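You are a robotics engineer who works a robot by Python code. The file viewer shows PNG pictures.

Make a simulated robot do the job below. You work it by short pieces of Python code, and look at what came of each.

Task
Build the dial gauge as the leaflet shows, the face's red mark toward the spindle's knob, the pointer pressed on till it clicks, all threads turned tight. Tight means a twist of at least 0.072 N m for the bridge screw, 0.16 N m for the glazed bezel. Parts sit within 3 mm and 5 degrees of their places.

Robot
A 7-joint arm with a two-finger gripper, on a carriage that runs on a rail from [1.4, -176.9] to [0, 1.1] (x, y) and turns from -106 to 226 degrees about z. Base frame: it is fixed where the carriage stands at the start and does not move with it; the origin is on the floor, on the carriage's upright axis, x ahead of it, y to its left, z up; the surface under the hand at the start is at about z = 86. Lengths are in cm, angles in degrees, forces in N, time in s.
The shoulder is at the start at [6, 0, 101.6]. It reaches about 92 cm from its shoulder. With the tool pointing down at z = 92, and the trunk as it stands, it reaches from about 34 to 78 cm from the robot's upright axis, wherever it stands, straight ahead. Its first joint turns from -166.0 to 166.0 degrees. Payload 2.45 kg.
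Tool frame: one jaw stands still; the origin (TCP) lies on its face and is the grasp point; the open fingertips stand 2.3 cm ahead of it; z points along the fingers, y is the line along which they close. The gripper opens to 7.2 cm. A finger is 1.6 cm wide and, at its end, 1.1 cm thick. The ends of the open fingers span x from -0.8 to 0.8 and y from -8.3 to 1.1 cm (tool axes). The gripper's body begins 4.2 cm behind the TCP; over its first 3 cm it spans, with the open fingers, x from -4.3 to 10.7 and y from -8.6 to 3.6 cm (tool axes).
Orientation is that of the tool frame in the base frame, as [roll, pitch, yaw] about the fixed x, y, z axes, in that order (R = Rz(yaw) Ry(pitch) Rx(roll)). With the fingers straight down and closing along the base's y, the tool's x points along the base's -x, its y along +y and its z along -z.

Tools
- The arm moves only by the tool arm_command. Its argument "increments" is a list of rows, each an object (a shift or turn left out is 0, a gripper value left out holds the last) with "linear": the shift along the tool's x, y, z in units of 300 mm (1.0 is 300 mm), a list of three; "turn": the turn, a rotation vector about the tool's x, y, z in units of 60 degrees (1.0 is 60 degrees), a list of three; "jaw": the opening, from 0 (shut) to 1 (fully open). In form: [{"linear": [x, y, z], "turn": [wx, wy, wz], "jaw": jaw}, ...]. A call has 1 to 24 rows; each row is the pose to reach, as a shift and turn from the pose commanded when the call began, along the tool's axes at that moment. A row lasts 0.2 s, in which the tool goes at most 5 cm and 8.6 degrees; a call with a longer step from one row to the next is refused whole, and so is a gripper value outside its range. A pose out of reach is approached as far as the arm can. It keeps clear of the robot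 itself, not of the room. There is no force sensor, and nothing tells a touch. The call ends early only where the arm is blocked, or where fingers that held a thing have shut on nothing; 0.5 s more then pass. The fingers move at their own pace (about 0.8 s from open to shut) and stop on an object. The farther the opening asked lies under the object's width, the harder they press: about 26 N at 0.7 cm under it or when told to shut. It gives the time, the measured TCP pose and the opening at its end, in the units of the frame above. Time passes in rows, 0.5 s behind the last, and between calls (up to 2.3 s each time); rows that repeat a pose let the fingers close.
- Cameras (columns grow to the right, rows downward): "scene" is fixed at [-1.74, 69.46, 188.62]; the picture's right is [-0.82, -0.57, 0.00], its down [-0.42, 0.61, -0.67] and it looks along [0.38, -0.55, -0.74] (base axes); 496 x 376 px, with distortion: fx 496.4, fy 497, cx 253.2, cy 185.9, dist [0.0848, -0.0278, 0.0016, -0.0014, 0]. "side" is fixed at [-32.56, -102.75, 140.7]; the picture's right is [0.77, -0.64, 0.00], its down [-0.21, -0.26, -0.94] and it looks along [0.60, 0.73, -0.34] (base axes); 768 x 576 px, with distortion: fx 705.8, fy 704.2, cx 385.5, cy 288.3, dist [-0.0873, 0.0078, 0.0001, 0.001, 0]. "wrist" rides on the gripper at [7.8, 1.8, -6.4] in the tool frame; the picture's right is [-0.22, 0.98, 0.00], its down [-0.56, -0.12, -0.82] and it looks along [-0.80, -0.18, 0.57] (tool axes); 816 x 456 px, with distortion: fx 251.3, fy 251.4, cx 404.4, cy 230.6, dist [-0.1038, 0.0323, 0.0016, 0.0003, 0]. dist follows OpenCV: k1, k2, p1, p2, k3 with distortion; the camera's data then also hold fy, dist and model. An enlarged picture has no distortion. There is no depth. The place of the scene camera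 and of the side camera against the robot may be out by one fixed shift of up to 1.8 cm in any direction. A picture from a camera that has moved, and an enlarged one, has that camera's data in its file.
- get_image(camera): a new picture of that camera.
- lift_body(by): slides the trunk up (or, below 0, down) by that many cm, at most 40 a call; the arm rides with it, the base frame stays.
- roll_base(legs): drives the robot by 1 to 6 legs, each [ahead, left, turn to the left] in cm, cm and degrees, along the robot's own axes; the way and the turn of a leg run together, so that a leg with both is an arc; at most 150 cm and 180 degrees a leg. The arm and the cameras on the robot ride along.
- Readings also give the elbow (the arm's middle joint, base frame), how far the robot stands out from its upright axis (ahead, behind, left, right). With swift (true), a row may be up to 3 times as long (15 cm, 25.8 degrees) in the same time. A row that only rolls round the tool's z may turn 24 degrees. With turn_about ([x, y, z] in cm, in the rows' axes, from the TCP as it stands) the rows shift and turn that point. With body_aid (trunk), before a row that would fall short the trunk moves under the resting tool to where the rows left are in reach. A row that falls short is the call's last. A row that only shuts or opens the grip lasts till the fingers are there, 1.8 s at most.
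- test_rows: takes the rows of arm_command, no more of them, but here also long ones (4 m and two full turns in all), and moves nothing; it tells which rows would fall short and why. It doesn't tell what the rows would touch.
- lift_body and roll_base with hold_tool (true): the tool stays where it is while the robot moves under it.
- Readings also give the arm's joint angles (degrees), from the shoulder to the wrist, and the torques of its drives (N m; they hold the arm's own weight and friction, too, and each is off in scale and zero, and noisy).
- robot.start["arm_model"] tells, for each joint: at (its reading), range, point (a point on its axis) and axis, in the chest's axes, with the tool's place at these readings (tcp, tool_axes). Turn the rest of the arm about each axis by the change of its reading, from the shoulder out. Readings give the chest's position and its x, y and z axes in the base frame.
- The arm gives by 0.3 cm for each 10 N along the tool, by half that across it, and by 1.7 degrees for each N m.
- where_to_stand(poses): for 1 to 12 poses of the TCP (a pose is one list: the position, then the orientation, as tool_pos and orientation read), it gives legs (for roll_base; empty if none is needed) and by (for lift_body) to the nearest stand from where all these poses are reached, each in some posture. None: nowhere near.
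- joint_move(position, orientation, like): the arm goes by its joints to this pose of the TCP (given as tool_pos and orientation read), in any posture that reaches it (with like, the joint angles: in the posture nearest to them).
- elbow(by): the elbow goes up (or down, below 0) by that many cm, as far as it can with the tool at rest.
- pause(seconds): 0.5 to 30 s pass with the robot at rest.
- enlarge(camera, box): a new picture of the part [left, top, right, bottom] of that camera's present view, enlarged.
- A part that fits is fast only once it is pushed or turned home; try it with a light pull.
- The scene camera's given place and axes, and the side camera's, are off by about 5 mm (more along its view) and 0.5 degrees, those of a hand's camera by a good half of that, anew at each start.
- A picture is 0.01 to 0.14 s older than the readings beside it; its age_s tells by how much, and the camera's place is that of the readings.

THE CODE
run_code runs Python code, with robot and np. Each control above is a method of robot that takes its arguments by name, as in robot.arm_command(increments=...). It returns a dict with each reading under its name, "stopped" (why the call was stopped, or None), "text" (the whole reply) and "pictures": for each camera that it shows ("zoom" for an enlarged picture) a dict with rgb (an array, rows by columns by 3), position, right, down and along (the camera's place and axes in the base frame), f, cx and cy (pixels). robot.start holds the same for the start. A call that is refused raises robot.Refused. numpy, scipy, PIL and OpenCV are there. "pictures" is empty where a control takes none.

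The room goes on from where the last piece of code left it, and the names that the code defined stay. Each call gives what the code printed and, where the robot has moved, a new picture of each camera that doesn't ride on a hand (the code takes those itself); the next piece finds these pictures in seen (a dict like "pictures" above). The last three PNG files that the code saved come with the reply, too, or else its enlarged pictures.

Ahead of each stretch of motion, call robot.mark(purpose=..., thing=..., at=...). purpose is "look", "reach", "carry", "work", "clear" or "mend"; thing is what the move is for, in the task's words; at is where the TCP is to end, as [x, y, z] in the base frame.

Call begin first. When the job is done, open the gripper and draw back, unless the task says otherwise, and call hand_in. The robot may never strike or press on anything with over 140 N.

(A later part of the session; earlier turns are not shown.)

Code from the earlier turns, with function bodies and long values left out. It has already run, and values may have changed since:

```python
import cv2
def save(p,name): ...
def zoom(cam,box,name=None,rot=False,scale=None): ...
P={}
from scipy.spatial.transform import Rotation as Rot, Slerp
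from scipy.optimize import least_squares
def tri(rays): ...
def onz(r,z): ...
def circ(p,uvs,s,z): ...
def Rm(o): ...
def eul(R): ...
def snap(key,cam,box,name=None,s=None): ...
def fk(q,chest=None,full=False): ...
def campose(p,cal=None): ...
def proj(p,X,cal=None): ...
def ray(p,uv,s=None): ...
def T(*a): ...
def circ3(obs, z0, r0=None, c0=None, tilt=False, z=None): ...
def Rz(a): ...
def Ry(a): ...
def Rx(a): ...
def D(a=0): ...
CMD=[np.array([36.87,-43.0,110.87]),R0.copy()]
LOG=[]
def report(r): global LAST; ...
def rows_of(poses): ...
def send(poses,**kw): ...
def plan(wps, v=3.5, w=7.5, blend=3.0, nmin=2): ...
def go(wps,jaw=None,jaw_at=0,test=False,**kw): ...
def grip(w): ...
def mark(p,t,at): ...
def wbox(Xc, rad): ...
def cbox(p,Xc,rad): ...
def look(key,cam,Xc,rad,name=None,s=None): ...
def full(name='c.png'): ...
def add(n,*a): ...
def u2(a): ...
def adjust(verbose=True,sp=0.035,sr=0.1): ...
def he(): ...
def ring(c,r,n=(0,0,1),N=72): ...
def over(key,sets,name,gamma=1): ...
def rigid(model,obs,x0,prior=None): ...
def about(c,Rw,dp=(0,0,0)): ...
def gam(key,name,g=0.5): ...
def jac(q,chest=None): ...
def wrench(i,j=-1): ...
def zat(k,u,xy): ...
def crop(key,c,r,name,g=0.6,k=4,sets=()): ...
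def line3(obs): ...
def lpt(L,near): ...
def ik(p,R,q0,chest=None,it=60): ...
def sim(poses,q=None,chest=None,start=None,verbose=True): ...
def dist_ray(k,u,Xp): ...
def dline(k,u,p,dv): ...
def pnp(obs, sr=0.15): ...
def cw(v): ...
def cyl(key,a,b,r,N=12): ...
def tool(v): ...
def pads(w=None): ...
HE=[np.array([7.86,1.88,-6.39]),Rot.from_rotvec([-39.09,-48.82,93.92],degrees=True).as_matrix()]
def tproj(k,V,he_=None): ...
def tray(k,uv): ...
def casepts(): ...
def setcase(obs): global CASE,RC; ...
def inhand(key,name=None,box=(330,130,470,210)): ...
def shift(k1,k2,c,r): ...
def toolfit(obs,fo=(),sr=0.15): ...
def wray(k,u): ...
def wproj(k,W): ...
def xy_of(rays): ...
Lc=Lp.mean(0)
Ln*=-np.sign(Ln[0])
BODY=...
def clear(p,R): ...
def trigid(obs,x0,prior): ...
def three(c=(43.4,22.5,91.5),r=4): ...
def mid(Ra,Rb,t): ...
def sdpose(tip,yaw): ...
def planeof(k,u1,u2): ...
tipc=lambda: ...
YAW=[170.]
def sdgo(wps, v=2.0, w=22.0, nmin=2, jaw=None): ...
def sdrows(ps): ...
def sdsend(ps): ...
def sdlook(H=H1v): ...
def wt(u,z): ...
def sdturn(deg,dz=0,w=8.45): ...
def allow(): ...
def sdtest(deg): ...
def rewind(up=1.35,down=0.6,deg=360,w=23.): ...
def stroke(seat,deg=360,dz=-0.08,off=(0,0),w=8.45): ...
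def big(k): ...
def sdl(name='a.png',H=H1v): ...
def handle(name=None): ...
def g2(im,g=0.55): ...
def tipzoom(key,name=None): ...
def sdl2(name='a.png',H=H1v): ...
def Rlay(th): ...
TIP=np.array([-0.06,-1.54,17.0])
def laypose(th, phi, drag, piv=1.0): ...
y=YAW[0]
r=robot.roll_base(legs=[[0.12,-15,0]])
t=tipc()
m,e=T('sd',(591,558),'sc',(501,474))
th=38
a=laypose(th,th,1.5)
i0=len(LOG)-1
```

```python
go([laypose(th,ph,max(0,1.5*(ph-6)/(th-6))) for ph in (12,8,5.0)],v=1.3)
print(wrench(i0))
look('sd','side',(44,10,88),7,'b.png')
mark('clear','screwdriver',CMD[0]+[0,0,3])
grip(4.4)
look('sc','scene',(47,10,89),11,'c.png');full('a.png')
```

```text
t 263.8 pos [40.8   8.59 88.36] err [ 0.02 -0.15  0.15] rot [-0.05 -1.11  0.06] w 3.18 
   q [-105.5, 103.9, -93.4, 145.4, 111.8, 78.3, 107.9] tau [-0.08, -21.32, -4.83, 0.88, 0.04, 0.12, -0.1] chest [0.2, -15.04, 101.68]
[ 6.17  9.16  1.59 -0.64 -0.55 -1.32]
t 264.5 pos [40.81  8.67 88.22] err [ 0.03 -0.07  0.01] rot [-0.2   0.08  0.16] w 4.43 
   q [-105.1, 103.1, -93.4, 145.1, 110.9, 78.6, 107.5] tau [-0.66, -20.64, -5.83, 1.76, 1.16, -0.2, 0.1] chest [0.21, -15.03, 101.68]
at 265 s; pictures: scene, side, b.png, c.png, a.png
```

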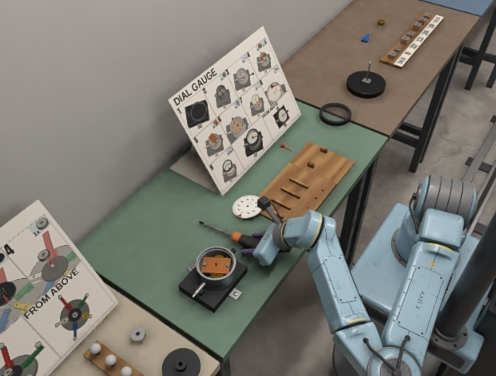

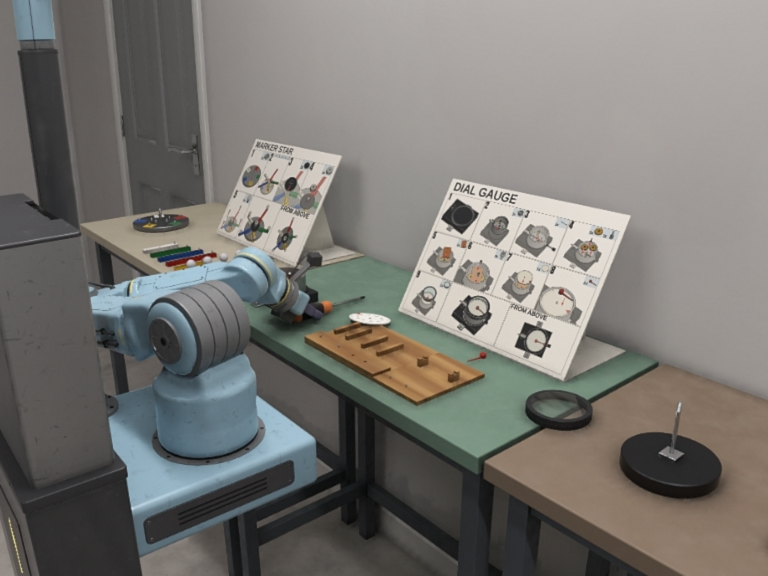

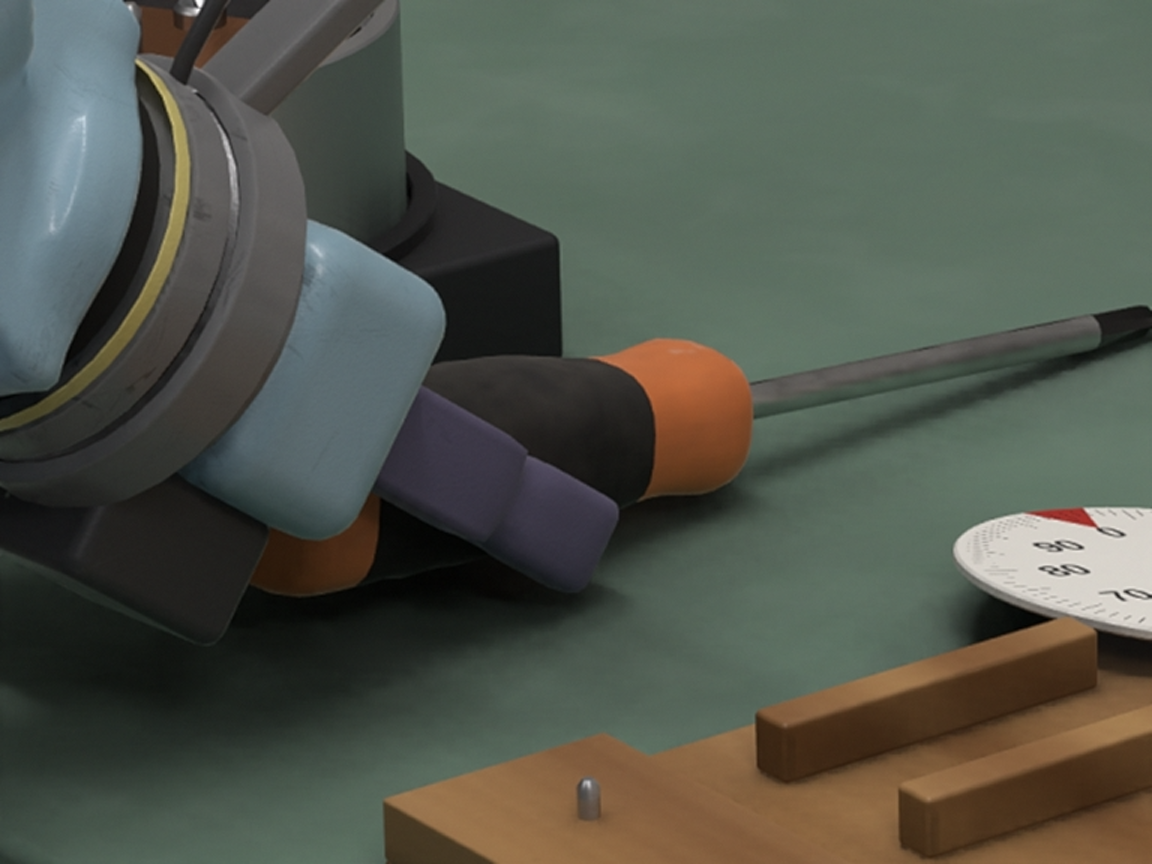

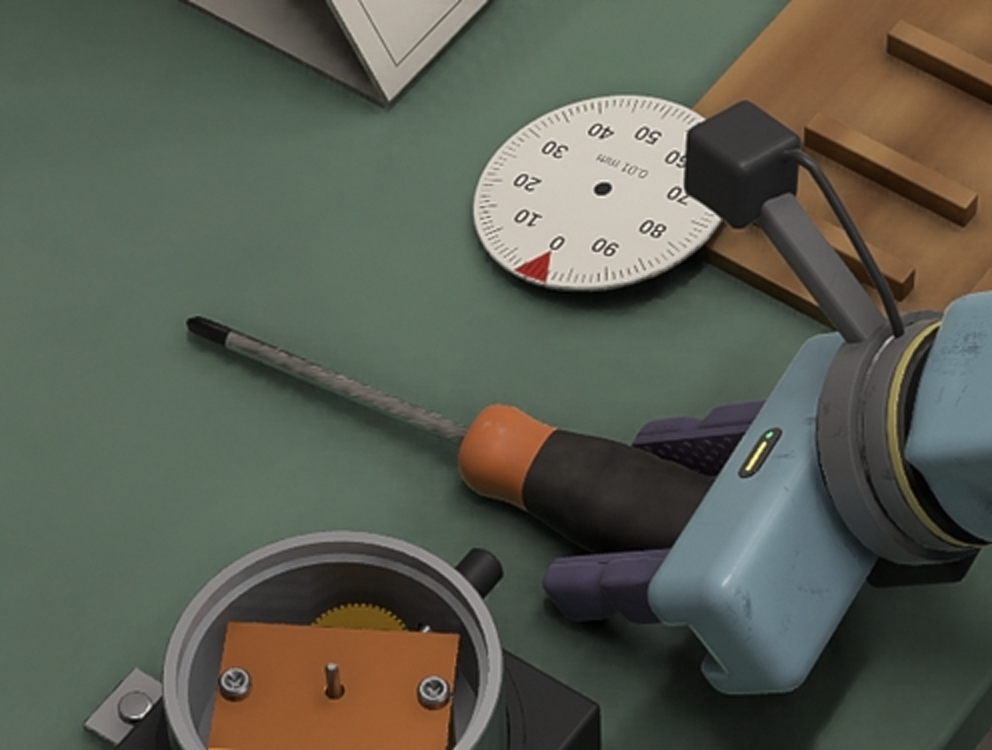

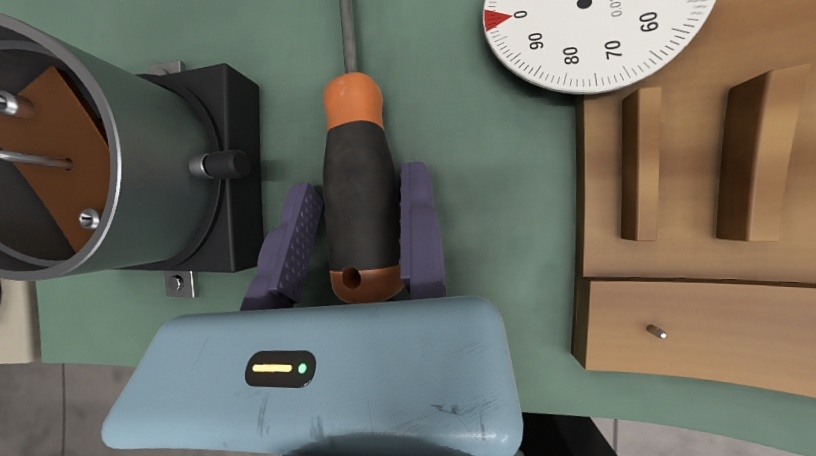

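```python
look('fsd','side',(48.8,0,87),4.5,'b.png');look('fsc','scene',(49,0.5,87),5.5,'c.png');snap('fw','wrist',(470,0,790,180),'a.png')
print([k for k in P.keys()])
```

```text
['sc1', 'sc2', 'sc3', 'sc4', 'sc5', 'sd3', 'sd1', 'sd2', 'w1', 'w2', 'w3', 'sdf', 'wf', 'scf', 'wf2', 'sdc', 'sds', 'w4', 'w5', 'w6', 'w7', 'w8', 'w9', 'sdc2', 'w10', 'sdc3', 'w11', 'sd4', 'sc6', 'w12', 'sd5', 'sc7', 'w13', 'sd6', 'sc8', 'sd7', 'sc9', 'w14', 'w15', 'sc10', 'sc11', 'sd8', 'sc12', 'w16', 'sd9', 'w17', 'w18', 'sd10', 'sd11', 'sc13', 'sd12', 'sc14', 'sd13', 'sc15', 'w19', 'w20', 'w21', 'sd14', 'sc16', 'sd15', 'sd16', 'w22', 'w23', 'sd17', 'sc17', 'h0', 'h1', 'w24', 'sd18', 'sc18', 'w24b', 'w25', 'sd19', 'sc19', 'h2', 'w26', 'sd20', 'sc20', 'w27', 'sc21', 'w28', 'sd21', 'sc22', 'w29', 'sd22', 'sc23', 'w30', 'sd23', 'sc24', 'w', 'sd', 'sc', 'sd24', 'sc25', 'sdl', 'scl', 'w31', 'sd25', 'sc26', 'sd26', 'h3', 'sd27', 'w32', 'sd28', 'sc27', 'h4', 'h5', 'sd29', 'sdA', 'w33', 'sd30', 'sc28', 'sc29', 'sd31', 'sc30', 'sd32', 'sc31', 'sd_0', 'hd', 'hd0', 'cs0', 'tz', 'cs1', 'fsd', 'fsc', 'fw']
at 265 s; pictures: b.png, c.png, a.png
```

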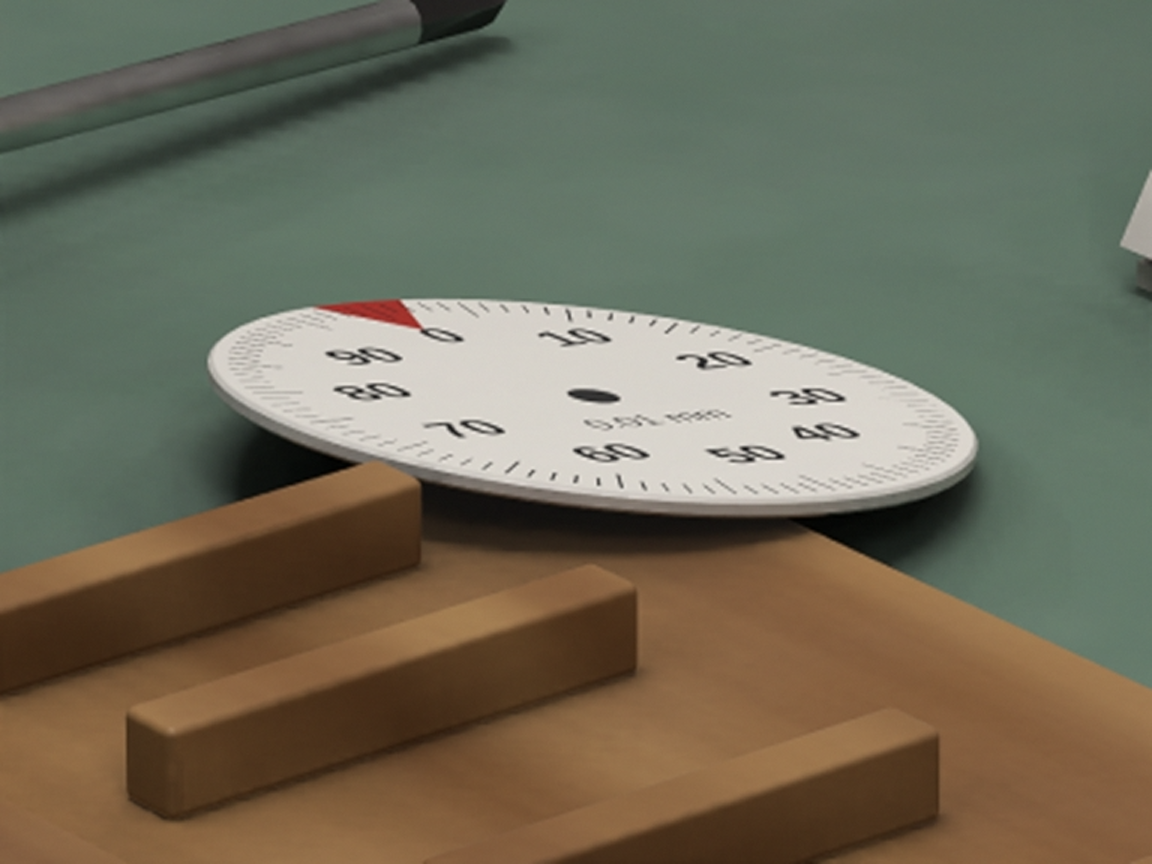

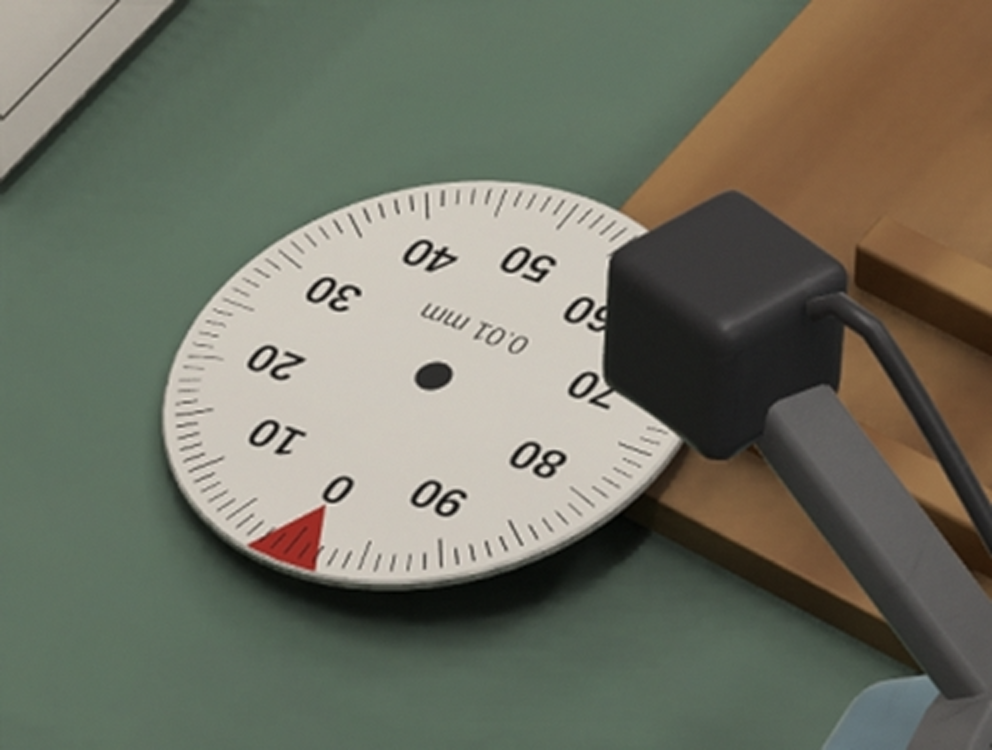

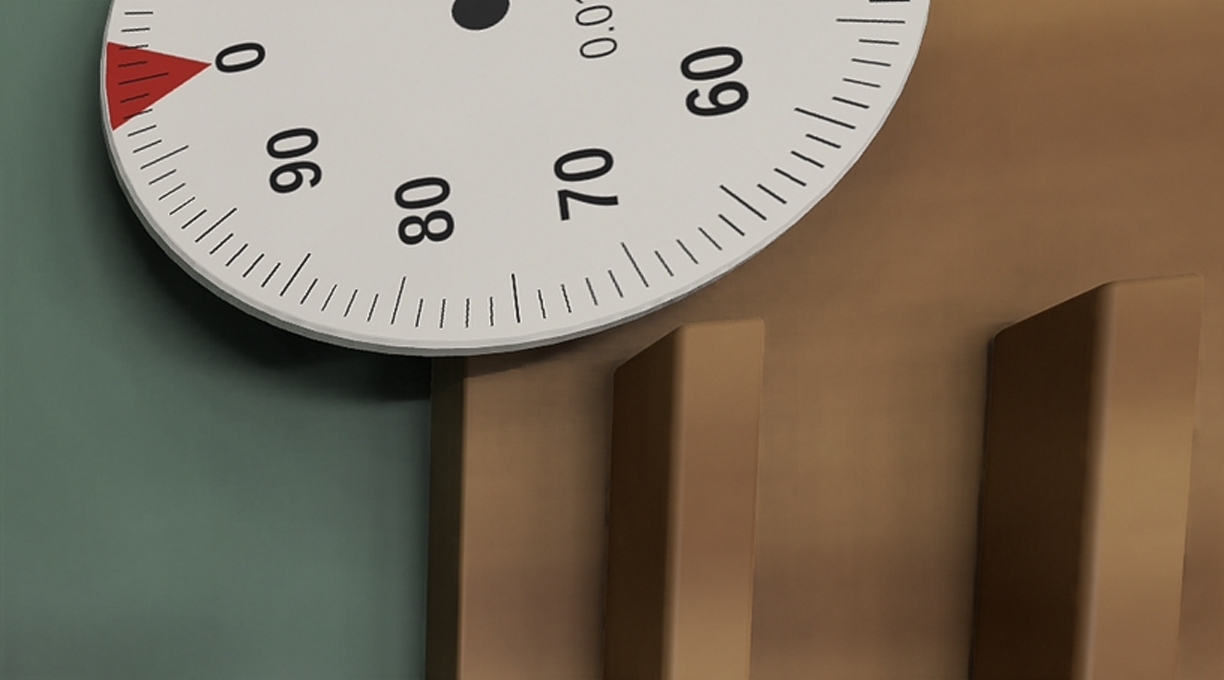

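```python
TP,TR=CMD[0].copy(),CMD[1].copy()
Fc,e=T('fsd',(593,396),'fsc',(433.5,375.5));print('centre',Fc,e,tri([ray('fsd',(593,396)),ray('fsc',(433.5,375.5)),wray('fw',(480,8))]))
Fa,e=T('fsd',(423,329),'fsc',(325,504));print('apex',Fa,e)
for nm,us,uw in [('rail1 a',(383,461),(683,324)),('rail1 b',(420,482),(764,319)),('rail2 a',(593,564),(1112,281)),('rail2 b',(636,584),(1203,273))]:
    print(nm,tri([ray('fsd',us),wray('fw',uw)]))
print(onz(ray('fsd',(420,565)),86.7),onz(ray('fsd',(636,670)),86.7))
def outline(k,thr=150,box=None):
    im=big(k);m=((im.min(2)>thr)|((im[...,0]>120)&(im[...,1]<70))).astype(np.uint8)
    m=cv2.morphologyEx(m,cv2.MORPH_CLOSE,np.ones((7,7),np.uint8))
    c=max(cv2.findContours(m,cv2.RETR_EXTERNAL,cv2.CHAIN_APPROX_NONE)[0],key=cv2.contourArea)[:,0]
    return c[::12].astype(float)
o1=outline('fsd',150);o1=o1[o1[:,1]<360+(o1[:,0]-208)*0.11]
o2=outline('fsc',135);o2=o2[(o2[:,0]<615)&(o2[:,1]<450)]
def onplane(r,c,n): o,d=r;return o+d*((c-o)@n)/(d@n)
def f(x):
    n=np.array([x[0],x[1],1]);return [np.linalg.norm(onplane(ray(k,u),Fc,n)-Fc)-x[2] for k,o in (('fsd',o1),('fsc',o2)) for u in o]+[3*(Fa-Fc)@n]
s=least_squares(f,[0.18,0.04,4.14],loss='soft_l1',f_scale=0.03);print(s.x,np.abs(s.fun).max())
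Fn=np.array([s.x[0],s.x[1],1]);Fn/=np.linalg.norm(Fn)
def circ(c,n,r,N=90):
    a=np.cross(n,[0,1,0]);a/=np.linalg.norm(a);b=np.cross(n,a);t=np.linspace(0,2*np.pi,N,endpoint=False)
    return c+r*(np.cos(t)[:,None]*a+np.sin(t)[:,None]*b)
over('fsd',[circ(Fc,Fn,s.x[2]),circ(Fc-0.2*Fn,Fn,s.x[2])],'b.png');over('fsc',[circ(Fc,Fn,s.x[2]),circ(Fc-0.2*Fn,Fn,s.x[2])],'c.png')
```

```text
centre [49.831  1.017 86.875] [0.001, 0.001] (array([49.794,  1.007, 86.848]), [0.043, 0.046, 0.086])
apex [49.755  3.892 86.782] [0.003, 0.003]
rail1 a (array([45.674, -0.59 , 87.648]), [0.078, 0.078])
rail1 b (array([45.625, -1.299, 87.657]), [0.066, 0.066])
rail2 a (array([45.644, -4.172, 87.662]), [0.062, 0.062])
rail2 b (array([45.638, -4.876, 87.665]), [0.069, 0.069])
[45.76  -1.199 86.7  ] [45.77  -4.792 86.7  ]
[0.18  0.041 4.082] 1.5279188226973717
at 265 s; pictures: b.png, c.png
```

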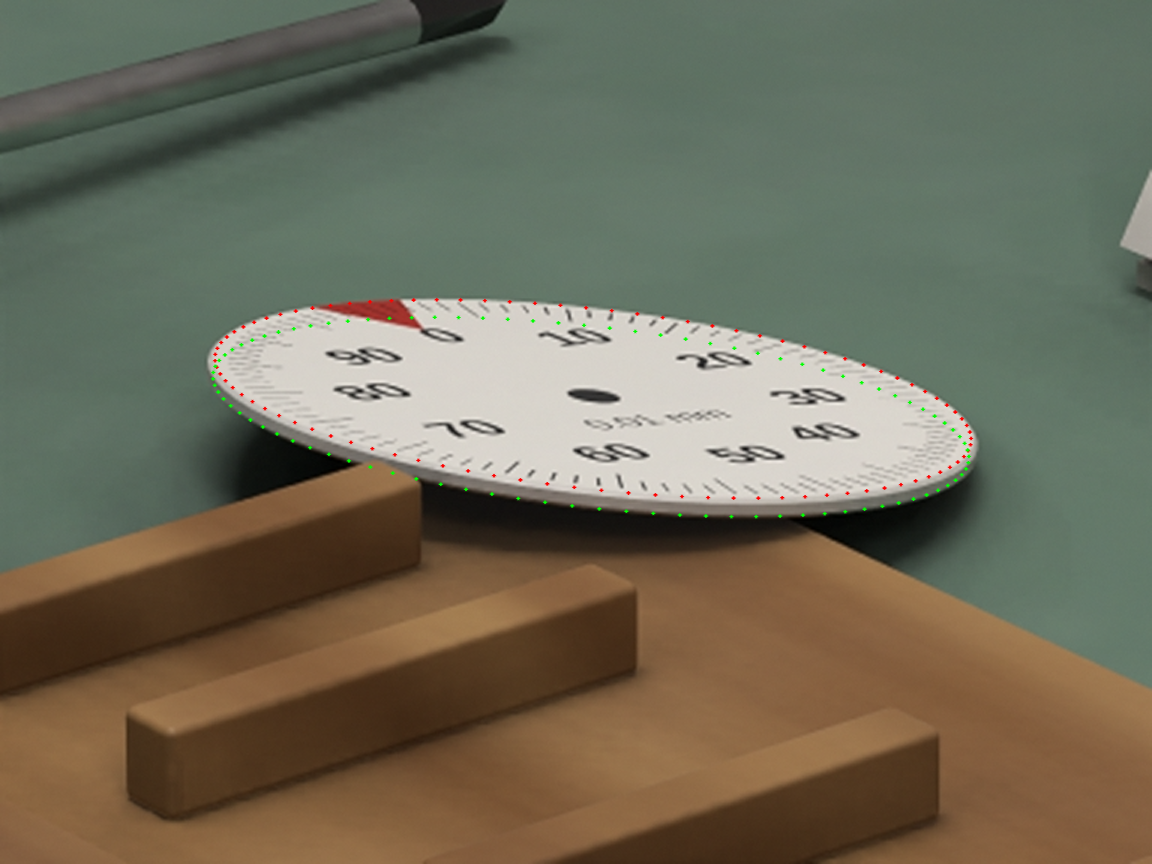

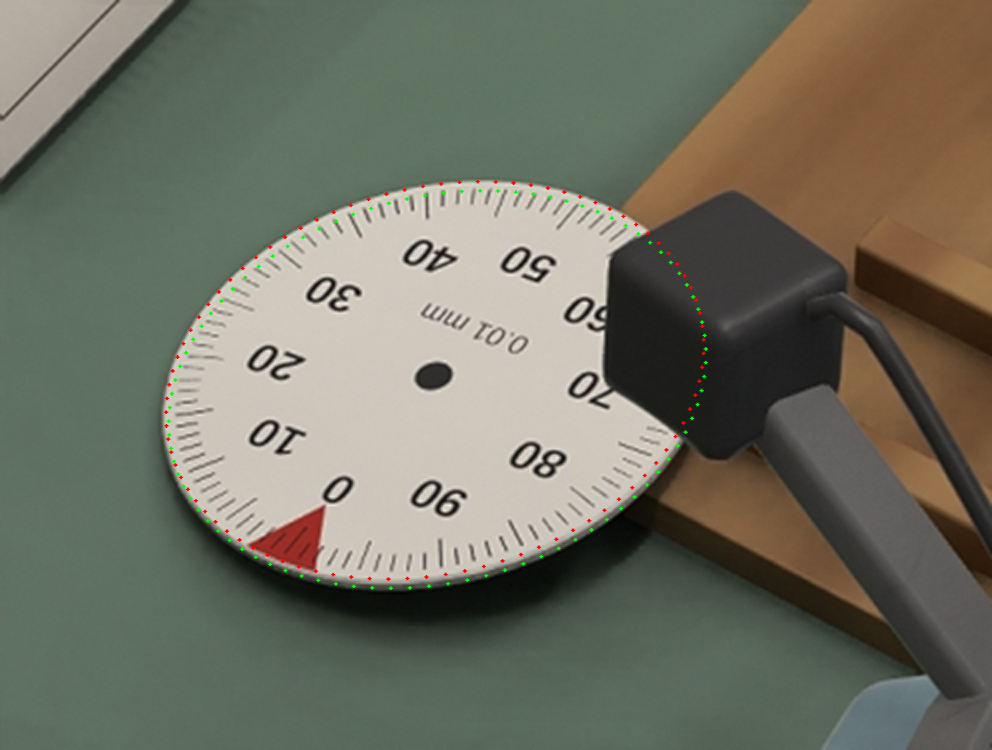

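```python
dF=np.array([Fn[0],Fn[1],0]);dF=dF-Fn*(dF@Fn);dF/=np.linalg.norm(dF)
RF=np.array([dF,np.cross(-Fn,dF),-Fn]).T
FT=np.array([2.85,-3.6,1.9])
gF=Fc-RF@FT;print(gF,dF,clear(gF,RF))
for v in ([0.8,0,2.3],[0.8,1.1,2.3],[-0.8,1.1,2.3],[0.8,-7.2,2.3]): print(gF+RF@np.array(v))
preF=gF-0.7*dF+0.9*Fn
wps=[(CMD[0]+0.35*CMD[1][:,1]+[0,0,0.6],CMD[1]),(CMD[0]+0.45*CMD[1][:,1]+[0.3,0,3.8],mid(CMD[1],RF,0.08)),(preF+[-1,2,2.2],mid(CMD[1],RF,0.88)),(preF,RF)]
sim(wps);go(wps,test=True)
for p,R,_ in plan(wps,blend=1.0): print((p+R@np.array([0,0.5,2.3])).round(1),(p+R@np.array([0,-7.8,2.3])).round(1))
```

```text
[48.233 -3.039 89.26 ] [ 0.959  0.218 -0.181] {'body': 8.5, 'box': 14.7, 'cam': 0.8, 'wrist': 7.6}
[48.594 -2.957 86.853]
[48.838 -4.029 86.853]
[47.304 -4.379 87.143]
[46.995  4.064 86.853]
[40.826  8.393 88.81 ] [-104.  102.  -94.  146.  110.   79.  106.] elbow [ 0. 24. 93.] wrist [ 27.   7. 100.] 
[41.138  8.294 92.01 ] [-102.   93.  -98.  144.  100.   80.  102.] elbow [  2.  25. 100.] wrist [ 28.   7. 104.] 
[46.721 -1.156 92.472] [-70.  66. -85. 118.  41.  91.  97.] elbow [ 22.  19. 118.] wrist [ 48.  -1. 111.] 
[47.721 -3.156 90.272] [-64.  67. -80. 114.  35.  93.  97.] elbow [ 26.  17. 117.] wrist [ 51.  -2. 108.] 
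11 every row is in reach
[42.7  8.1 88. ] [41.7 16.3 88. ]
[42.9  7.9 90.2] [41.9 16.1 90.2]
[43.5  6.6 90.3] [42.3 14.8 90.2]
[44.1  5.2 90.2] [42.8 13.4 90.1]
[44.6  3.8 90.1] [43.3 12.  90. ]
[45.2  2.4 90.1] [43.7 10.6 90. ]
[45.7  1.  90.1] [44.1  9.2 90. ]
[46.2 -0.3 90.1] [44.6  7.8 90. ]
[46.8 -1.8 90. ] [45.   6.3 89.9]
[47.2 -3.1 88.7] [45.4  5.  88.7]
[47.4 -3.7 88. ] [45.6  4.4 88. ]
at 265 s; pictures: scene, side
```

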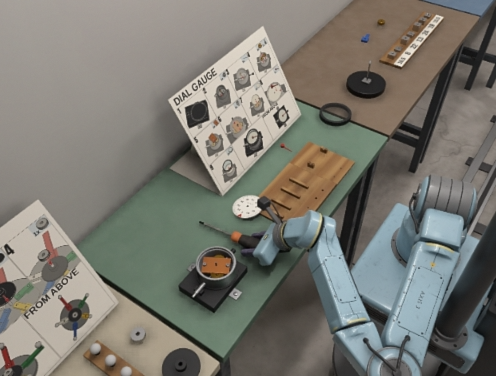

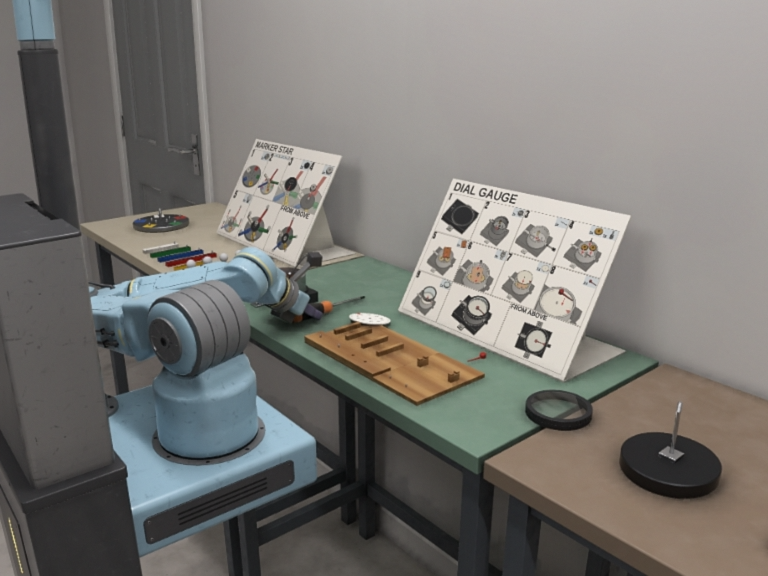

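```python
print(BODY['cam'],Lc,Ln)
import itertools
cube=np.array([HE[0]+HE[1]@np.array([a*1.3,b*1.3,c*1.3-1.3]) for a,b,c in itertools.product((-1,1),repeat=3)])
print(((gF+cube@RF.T-Lc)@Ln).min())
look('sd','side',CMD[0]+CMD[1]@HE[0],4);over('sd',[CMD[0]+cube@CMD[1].T],'a.png')
look('sd2','side',(58,1,88),4,'b.png');look('sc2','scene',(58,1,88),4,'c.png')
```

```text
[(7, 0, -4.8), (7, 0, -9), (7, 3.7, -4.8), (7, 3.7, -9), (10.7, 0, -4.8), (10.7, 0, -9), (10.7, 3.7, -4.8), (10.7, 3.7, -9)] [ 65.491 -19.28   99.5  ] [-0.865 -0.007  0.502]
1.6783641589723626
at 265 s; pictures: a.png, b.png, c.png
```

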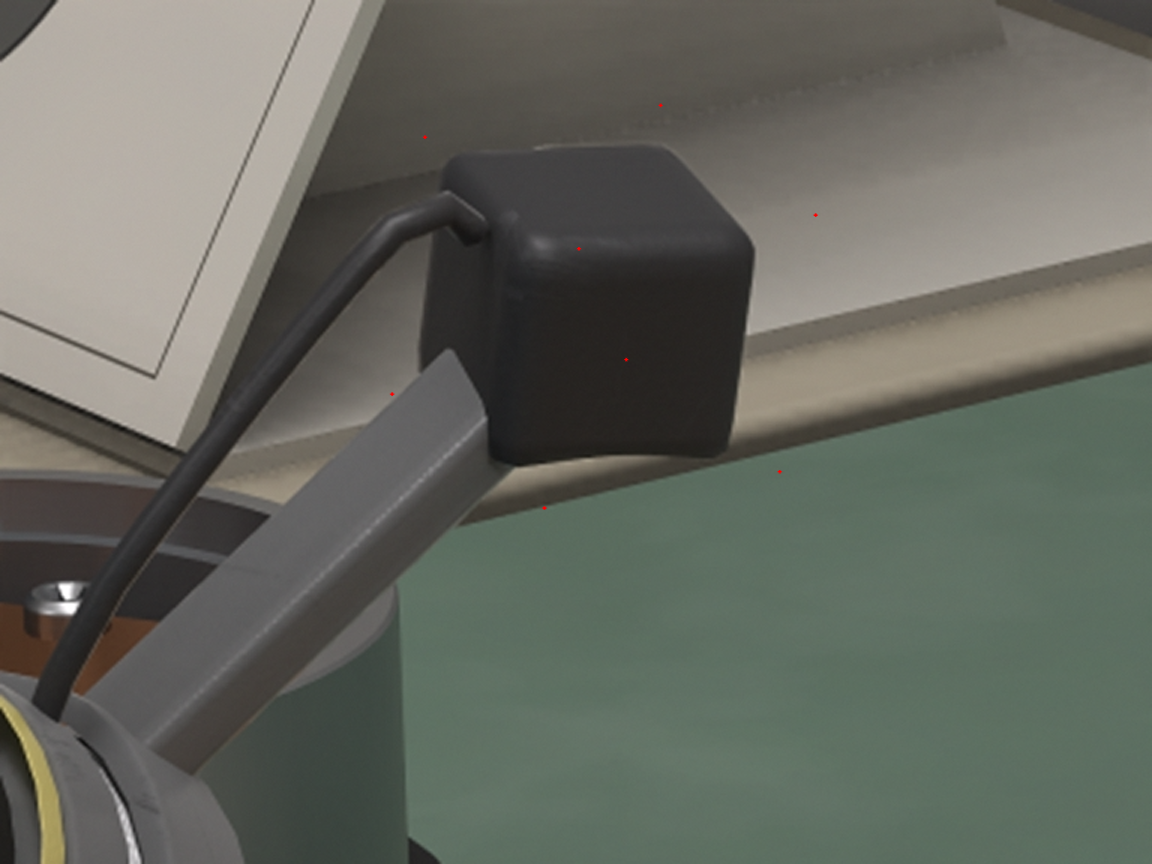

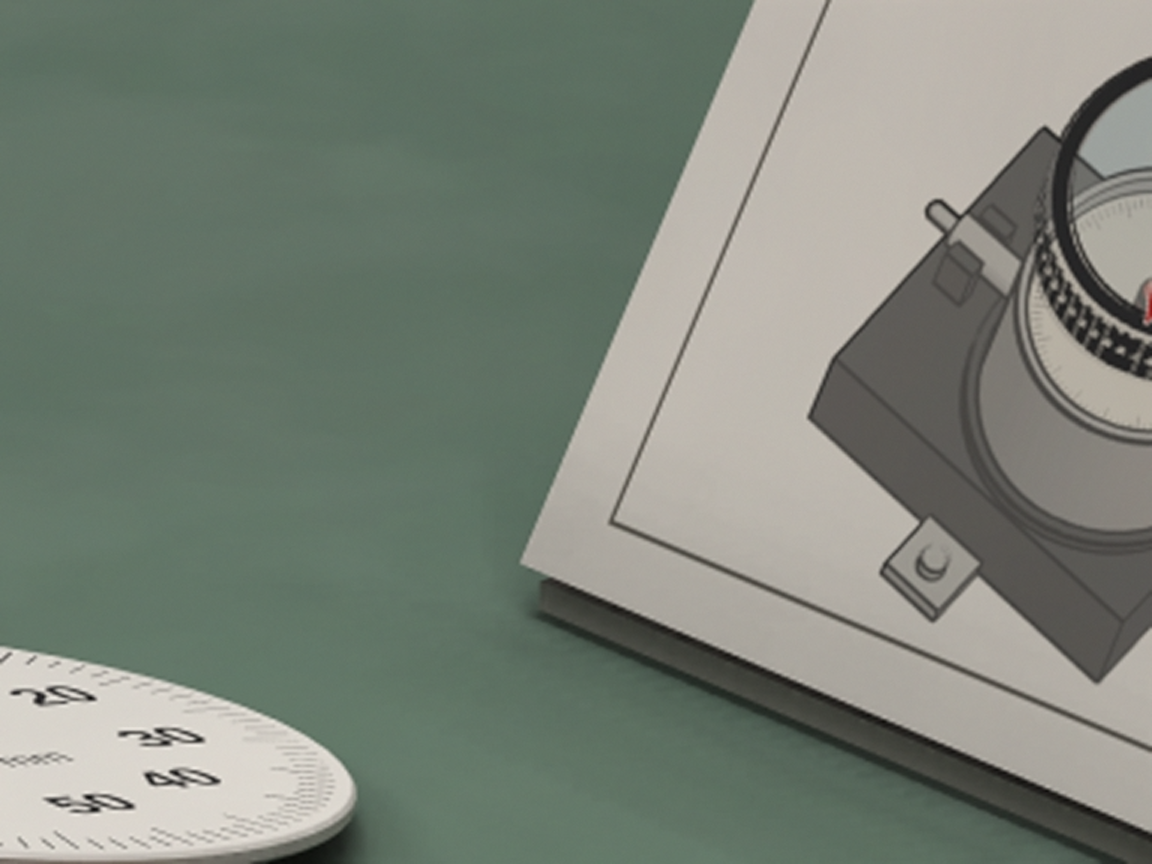

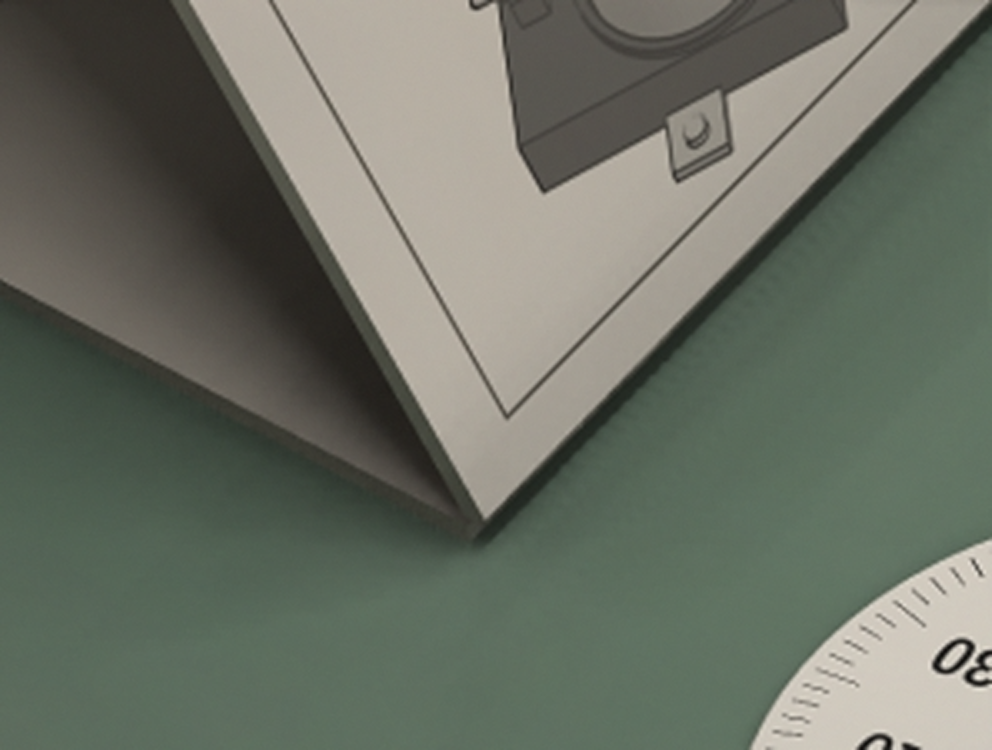

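```python
print(T('sd2',(520,563),'sc2',(485,520)))
wps=[(CMD[0]+0.35*CMD[1][:,1]+[0,0,0.4],CMD[1]),(CMD[0]+0.45*CMD[1][:,1]+[0.3,0,4.3],mid(CMD[1],RF,0.08)),(preF+[-1,2,2.4],mid(CMD[1],RF,0.88)),(preF,RF)]
ps=[[wps[0][0],wps[0][1],None]]+plan(wps,blend=1.0);ps[5][2]=7.2
mark('reach','face',gF)
send(ps)
snap('w','wrist',(200,70,450,210),'a.png');look('sd','side',(48.8,0,87),4.5,'b.png');look('sc','scene',(48,3,87),9,'c.png')
```

```text
(array([57.786,  1.626, 86.478]), [0.012, 0.012])
t 267.3 pos [47.88 -3.17 90.27] err [ 0.16 -0.01 -0.  ] rot [ 0.01 -0.04  0.17] w 7.21 
   q [-63.8, 66.7, -79.5, 113.2, 35.0, 92.8, 97.2] tau [-0.34, -24.12, -6.16, -3.36, 0.12, 0.06, -0.12] chest [0.2, -15.03, 101.67]
at 267 s; pictures: scene, side, a.png, b.png, c.png
```

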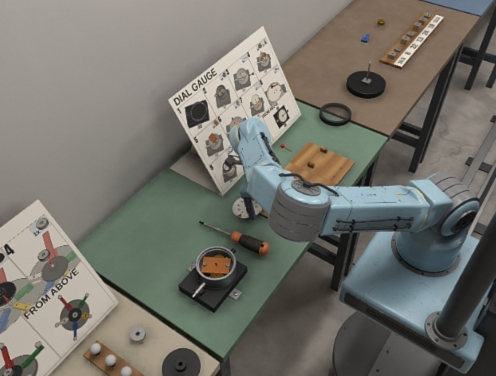

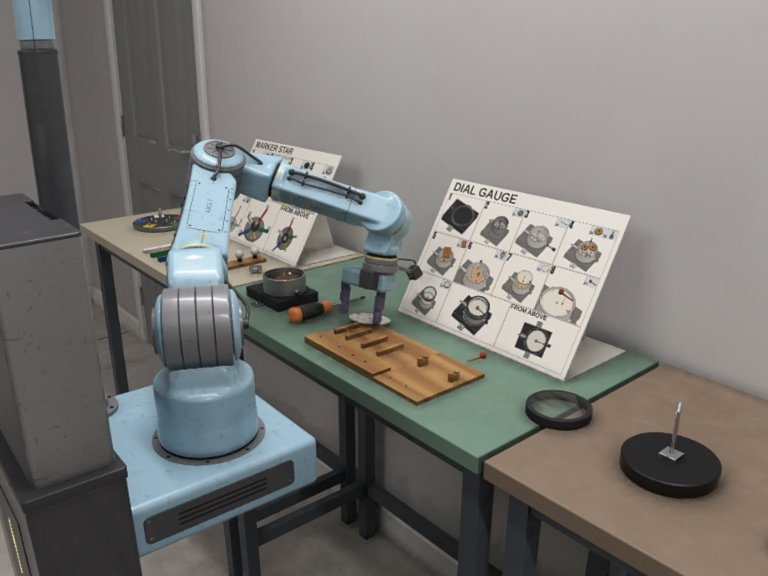

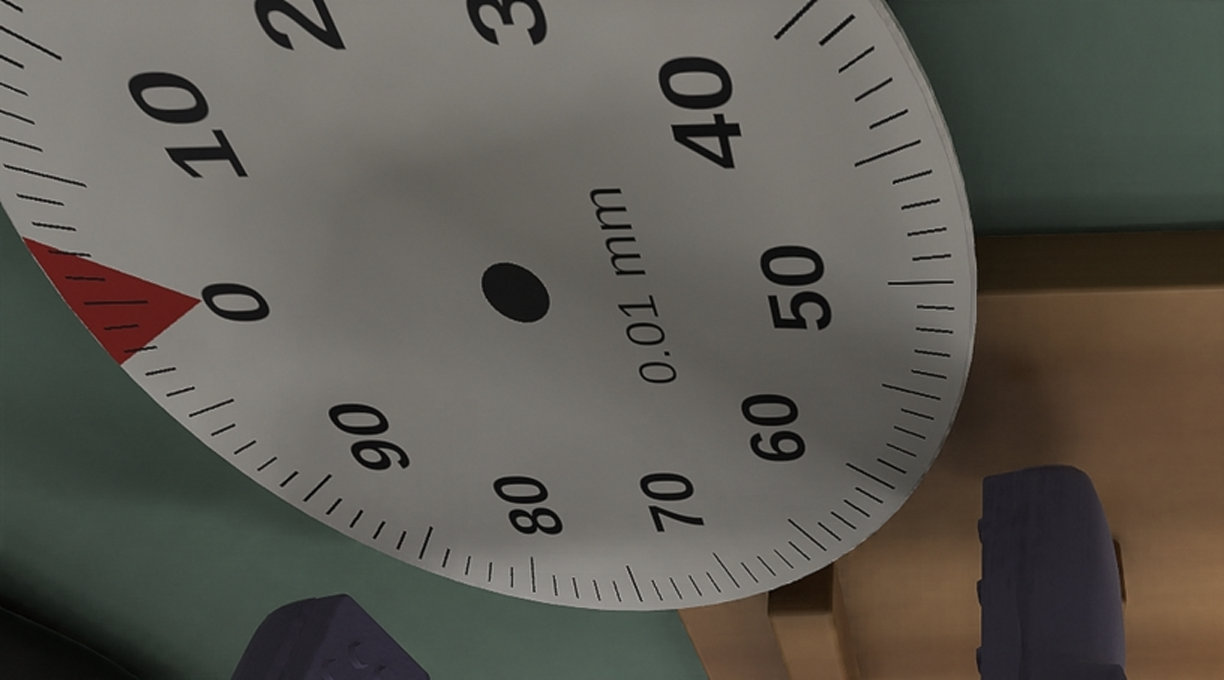

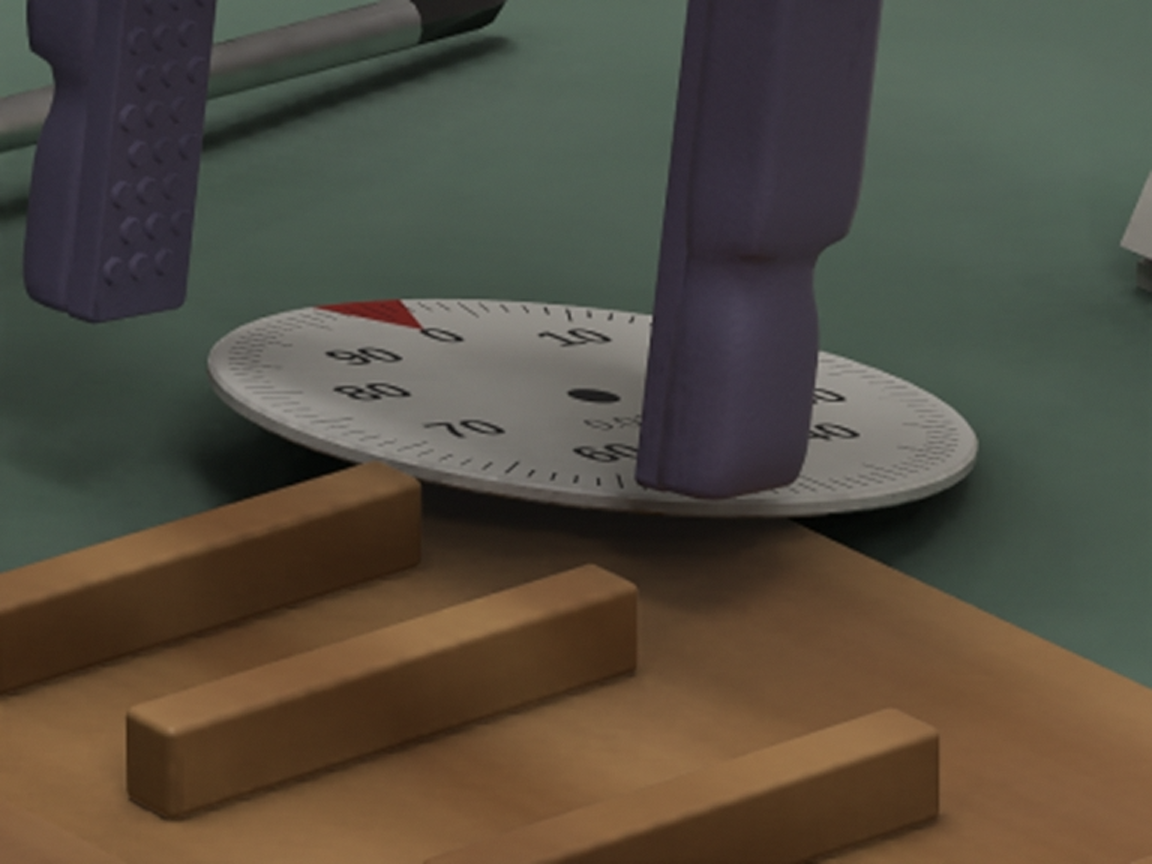

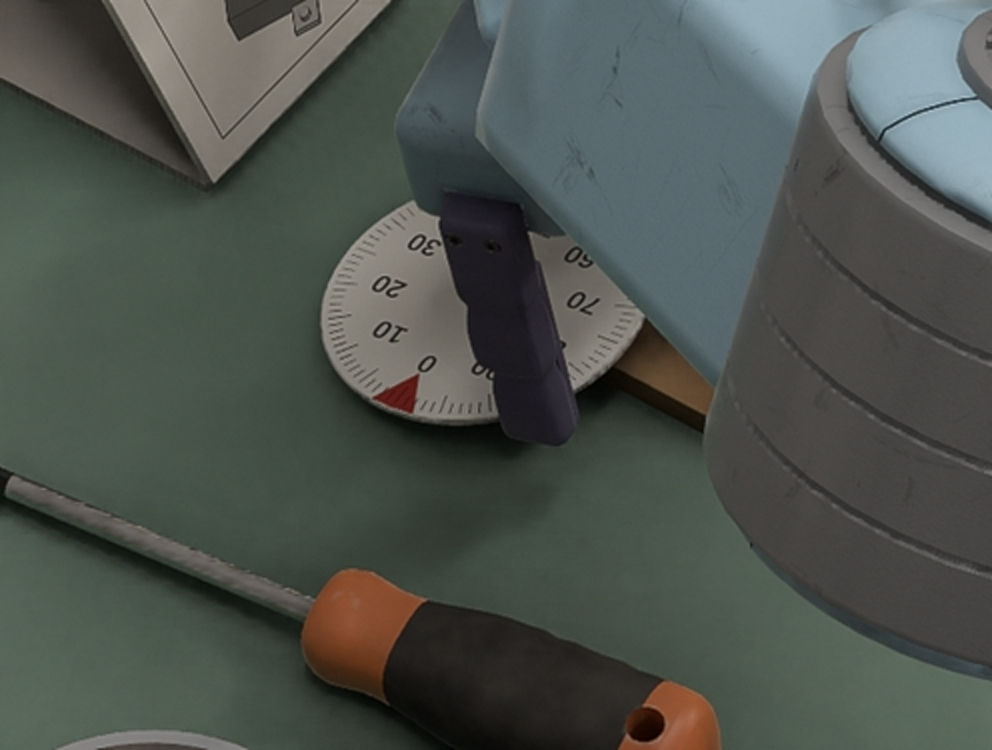

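```python
rr=lambda u:np.linalg.norm(onplane(ray('fsc',u),Fc,Fn)-Fc)
ro=np.mean([rr(u) for u in [(443,568),(427,191),(177,413),(523,545),(349,213),(581,201)]]);ri=np.mean([rr(u) for u in [(440,539),(429,218),(213,409),(510,520),(362,236),(562,226)]]);print(ro,ri)
fp=lambda v,r:np.array([r*np.cos(np.radians(-3.6*v)),r*np.sin(np.radians(-3.6*v)),0])
O={0:(85,303),5:(5,166),45:(920,141),50:(953,282),55:(941,398),60:(896,486),65:(826,548),70:(740,586),75:(641,601),80:(534,592),85:(421,560),90:(305,503),95:(190,416)}
I={0:(147,302),5:(86,185),10:(61,59),40:(776,38),45:(855,165),50:(889,284),55:(883,385),60:(847,464),65:(789,520),70:(716,554),75:(629,566),80:(533,558),85:(432,528),90:(331,475),95:(233,400)}
xf=(Fa-Fc);xf-=Fn*(xf@Fn);xf/=np.linalg.norm(xf);RFace=np.array([xf,np.cross(Fn,xf),Fn]).T
x0=np.r_[CMD[1].T@(Fc-CMD[0]),Rot.from_matrix(CMD[1].T@RFace).as_rotvec(degrees=True)];print(x0)
obs=[(fp(v,ro),'w',u) for v,u in O.items()]+[(fp(v,ri),'w',u) for v,u in I.items()]+[((0,0,0),'w',(516,293))]
xh=trigid(obs,x0,[.3,.3,.3,2,2,2]);print(Rot.from_rotvec(xh[3:],degrees=True).as_matrix().round(3))
print(wt((516,293),2.8))
P['fw0']=P['w']
pads=np.array([[sx*.745,y,2.3] for sx in (-1,1) for y in (0.07,-7.27)])
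print(proj('sd',CMD[0]+pads@CMD[1].T),tproj('w',pads))
```

```text
3.9461708583060093 3.3726703434958587
[   3.55    -3.6      2.8   -139.351  113.936   -0.   ]
in hand [   3.282   -3.661    2.844 -138.938  113.808   -0.23 ] [ 0.5  1.2 -0.3 -0.   0.5 -0.9  0.1 -0.2 -0.4  0.6 -1.   1.7 -0.1  2.1 -0.   1.4  0.8  0.   0.6 -0.3  0.  -1.3 -0.5 -2.  -0.1  0.5  0.7  0.6 -0.6
  1.   0.1  0.3  0.1 -0.2  0.9 -0.4  0.2 -0.6  0.5 -0.6  0.5 -0.7  0.  -0.5 -1.8 -0.5 -1.5 -0.  -0.6 -0.7  0.3 -0.7 -0.2  0.1  0.3  0.1  0.2  0.1]
[[ 0.197 -0.98   0.006]
 [-0.98  -0.197  0.004]
 [-0.002 -0.007 -1.   ]]
[ 3.304 -3.636  2.8  ]
[[620.287 481.619]
 [ 80.101 319.391]
 [708.141 463.608]
 [169.883 303.274]] [[1014.312  581.28 ]
 [ 428.252  676.68 ]
 [ 983.168  477.244]
 [ 343.776  593.077]]
at 267 s; pictures: none, as the robot has not moved
```

```python
R=CMD[1];p=CMD[0].copy()
send([[p+R@np.array(v),R,None] for v in ([0.03,-0.02,0.4],[0.12,-0.04,0.85],[0.33,-0.04,0.92],[0.45,-0.04,0.92])])
snap('w','wrist',(200,70,450,210),'a.png');look('sd','side',(48.8,0,87),4.5,'b.png')
def facefit(key,x0,ref='fw0',xr=None,verbose=True):
    # pose of the face in the tool frame, by matching its print with the reference picture
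    xr=XREF if xr is None else xr
    g=np.mgrid[-4:4:0.03,-4:4:0.03].reshape(2,-1).T;g=g[np.hypot(*g.T)<4.0];G=np.c_[g,np.zeros(len(g))]
    W=lambda x:x[:3]+G@Rot.from_rotvec(x[3:],degrees=True).as_matrix().T
    from scipy.ndimage import map_coordinates as mc
    def prep(k,s):
        im=big(k)[...,1].astype(np.float32);bg=cv2.GaussianBlur(cv2.dilate(im,np.ones((25,25))),(0,0),12)
        return cv2.GaussianBlur(im/bg,(0,0),s)
    x=np.array(x0,float)
    for s in (12,5,2):
        a,b=prep(ref,s),prep(key,s);ua=tproj(ref,W(xr));ub=tproj(key,W(x))
        ok=(ua>8).all(1)&(ua<[1215,672]).all(1)&(ub>15).all(1)&(ub<[1208,665]).all(1)&(np.hypot(*g.T)<4.03-0.02*s)
        va=mc(a,ua[ok].T[::-1],order=1)
        f=lambda x:np.r_[mc(b,tproj(key,W(x)[ok]).T[::-1],order=1,mode='nearest')-va,(x-x0)*[.2,.2,.2,.03,.03,.03]]
        r=least_squares(f,x,diff_step=None,x_scale=[.1,.1,.1,1,1,1],loss='soft_l1',f_scale=0.1);x=r.x
    M=Rot.from_rotvec(x[3:],degrees=True).as_matrix()
    if verbose: print('face in tool',x[:3],'normal',M[:,2],'mark',np.degrees(np.arctan2(M[1,0],M[0,0])).round(2),'rms',np.sqrt(np.mean(r.fun**2)).round(3))
    return x
XREF=xh.copy()
x1=facefit('w',xh-[0.42,-0.04,0.92,0,0,0])
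```

```text
t 268.4 pos [48.05 -3.1  89.36] err [ 0.07 -0.04  0.07] rot [-0.06 -0.16  0.09] w 7.21 
   q [-63.4, 67.8, -78.8, 113.0, 36.5, 92.3, 97.2] tau [0.05, -24.78, -6.05, -4.34, -0.03, 0.07, -0.14] chest [0.22, -15.03, 101.67]
face in tool [ 2.836 -3.625  1.931] normal [ 0.009  0.004 -1.   ] mark -78.69 rms 0.017
at 268 s; pictures: scene, side, a.png, b.png
```

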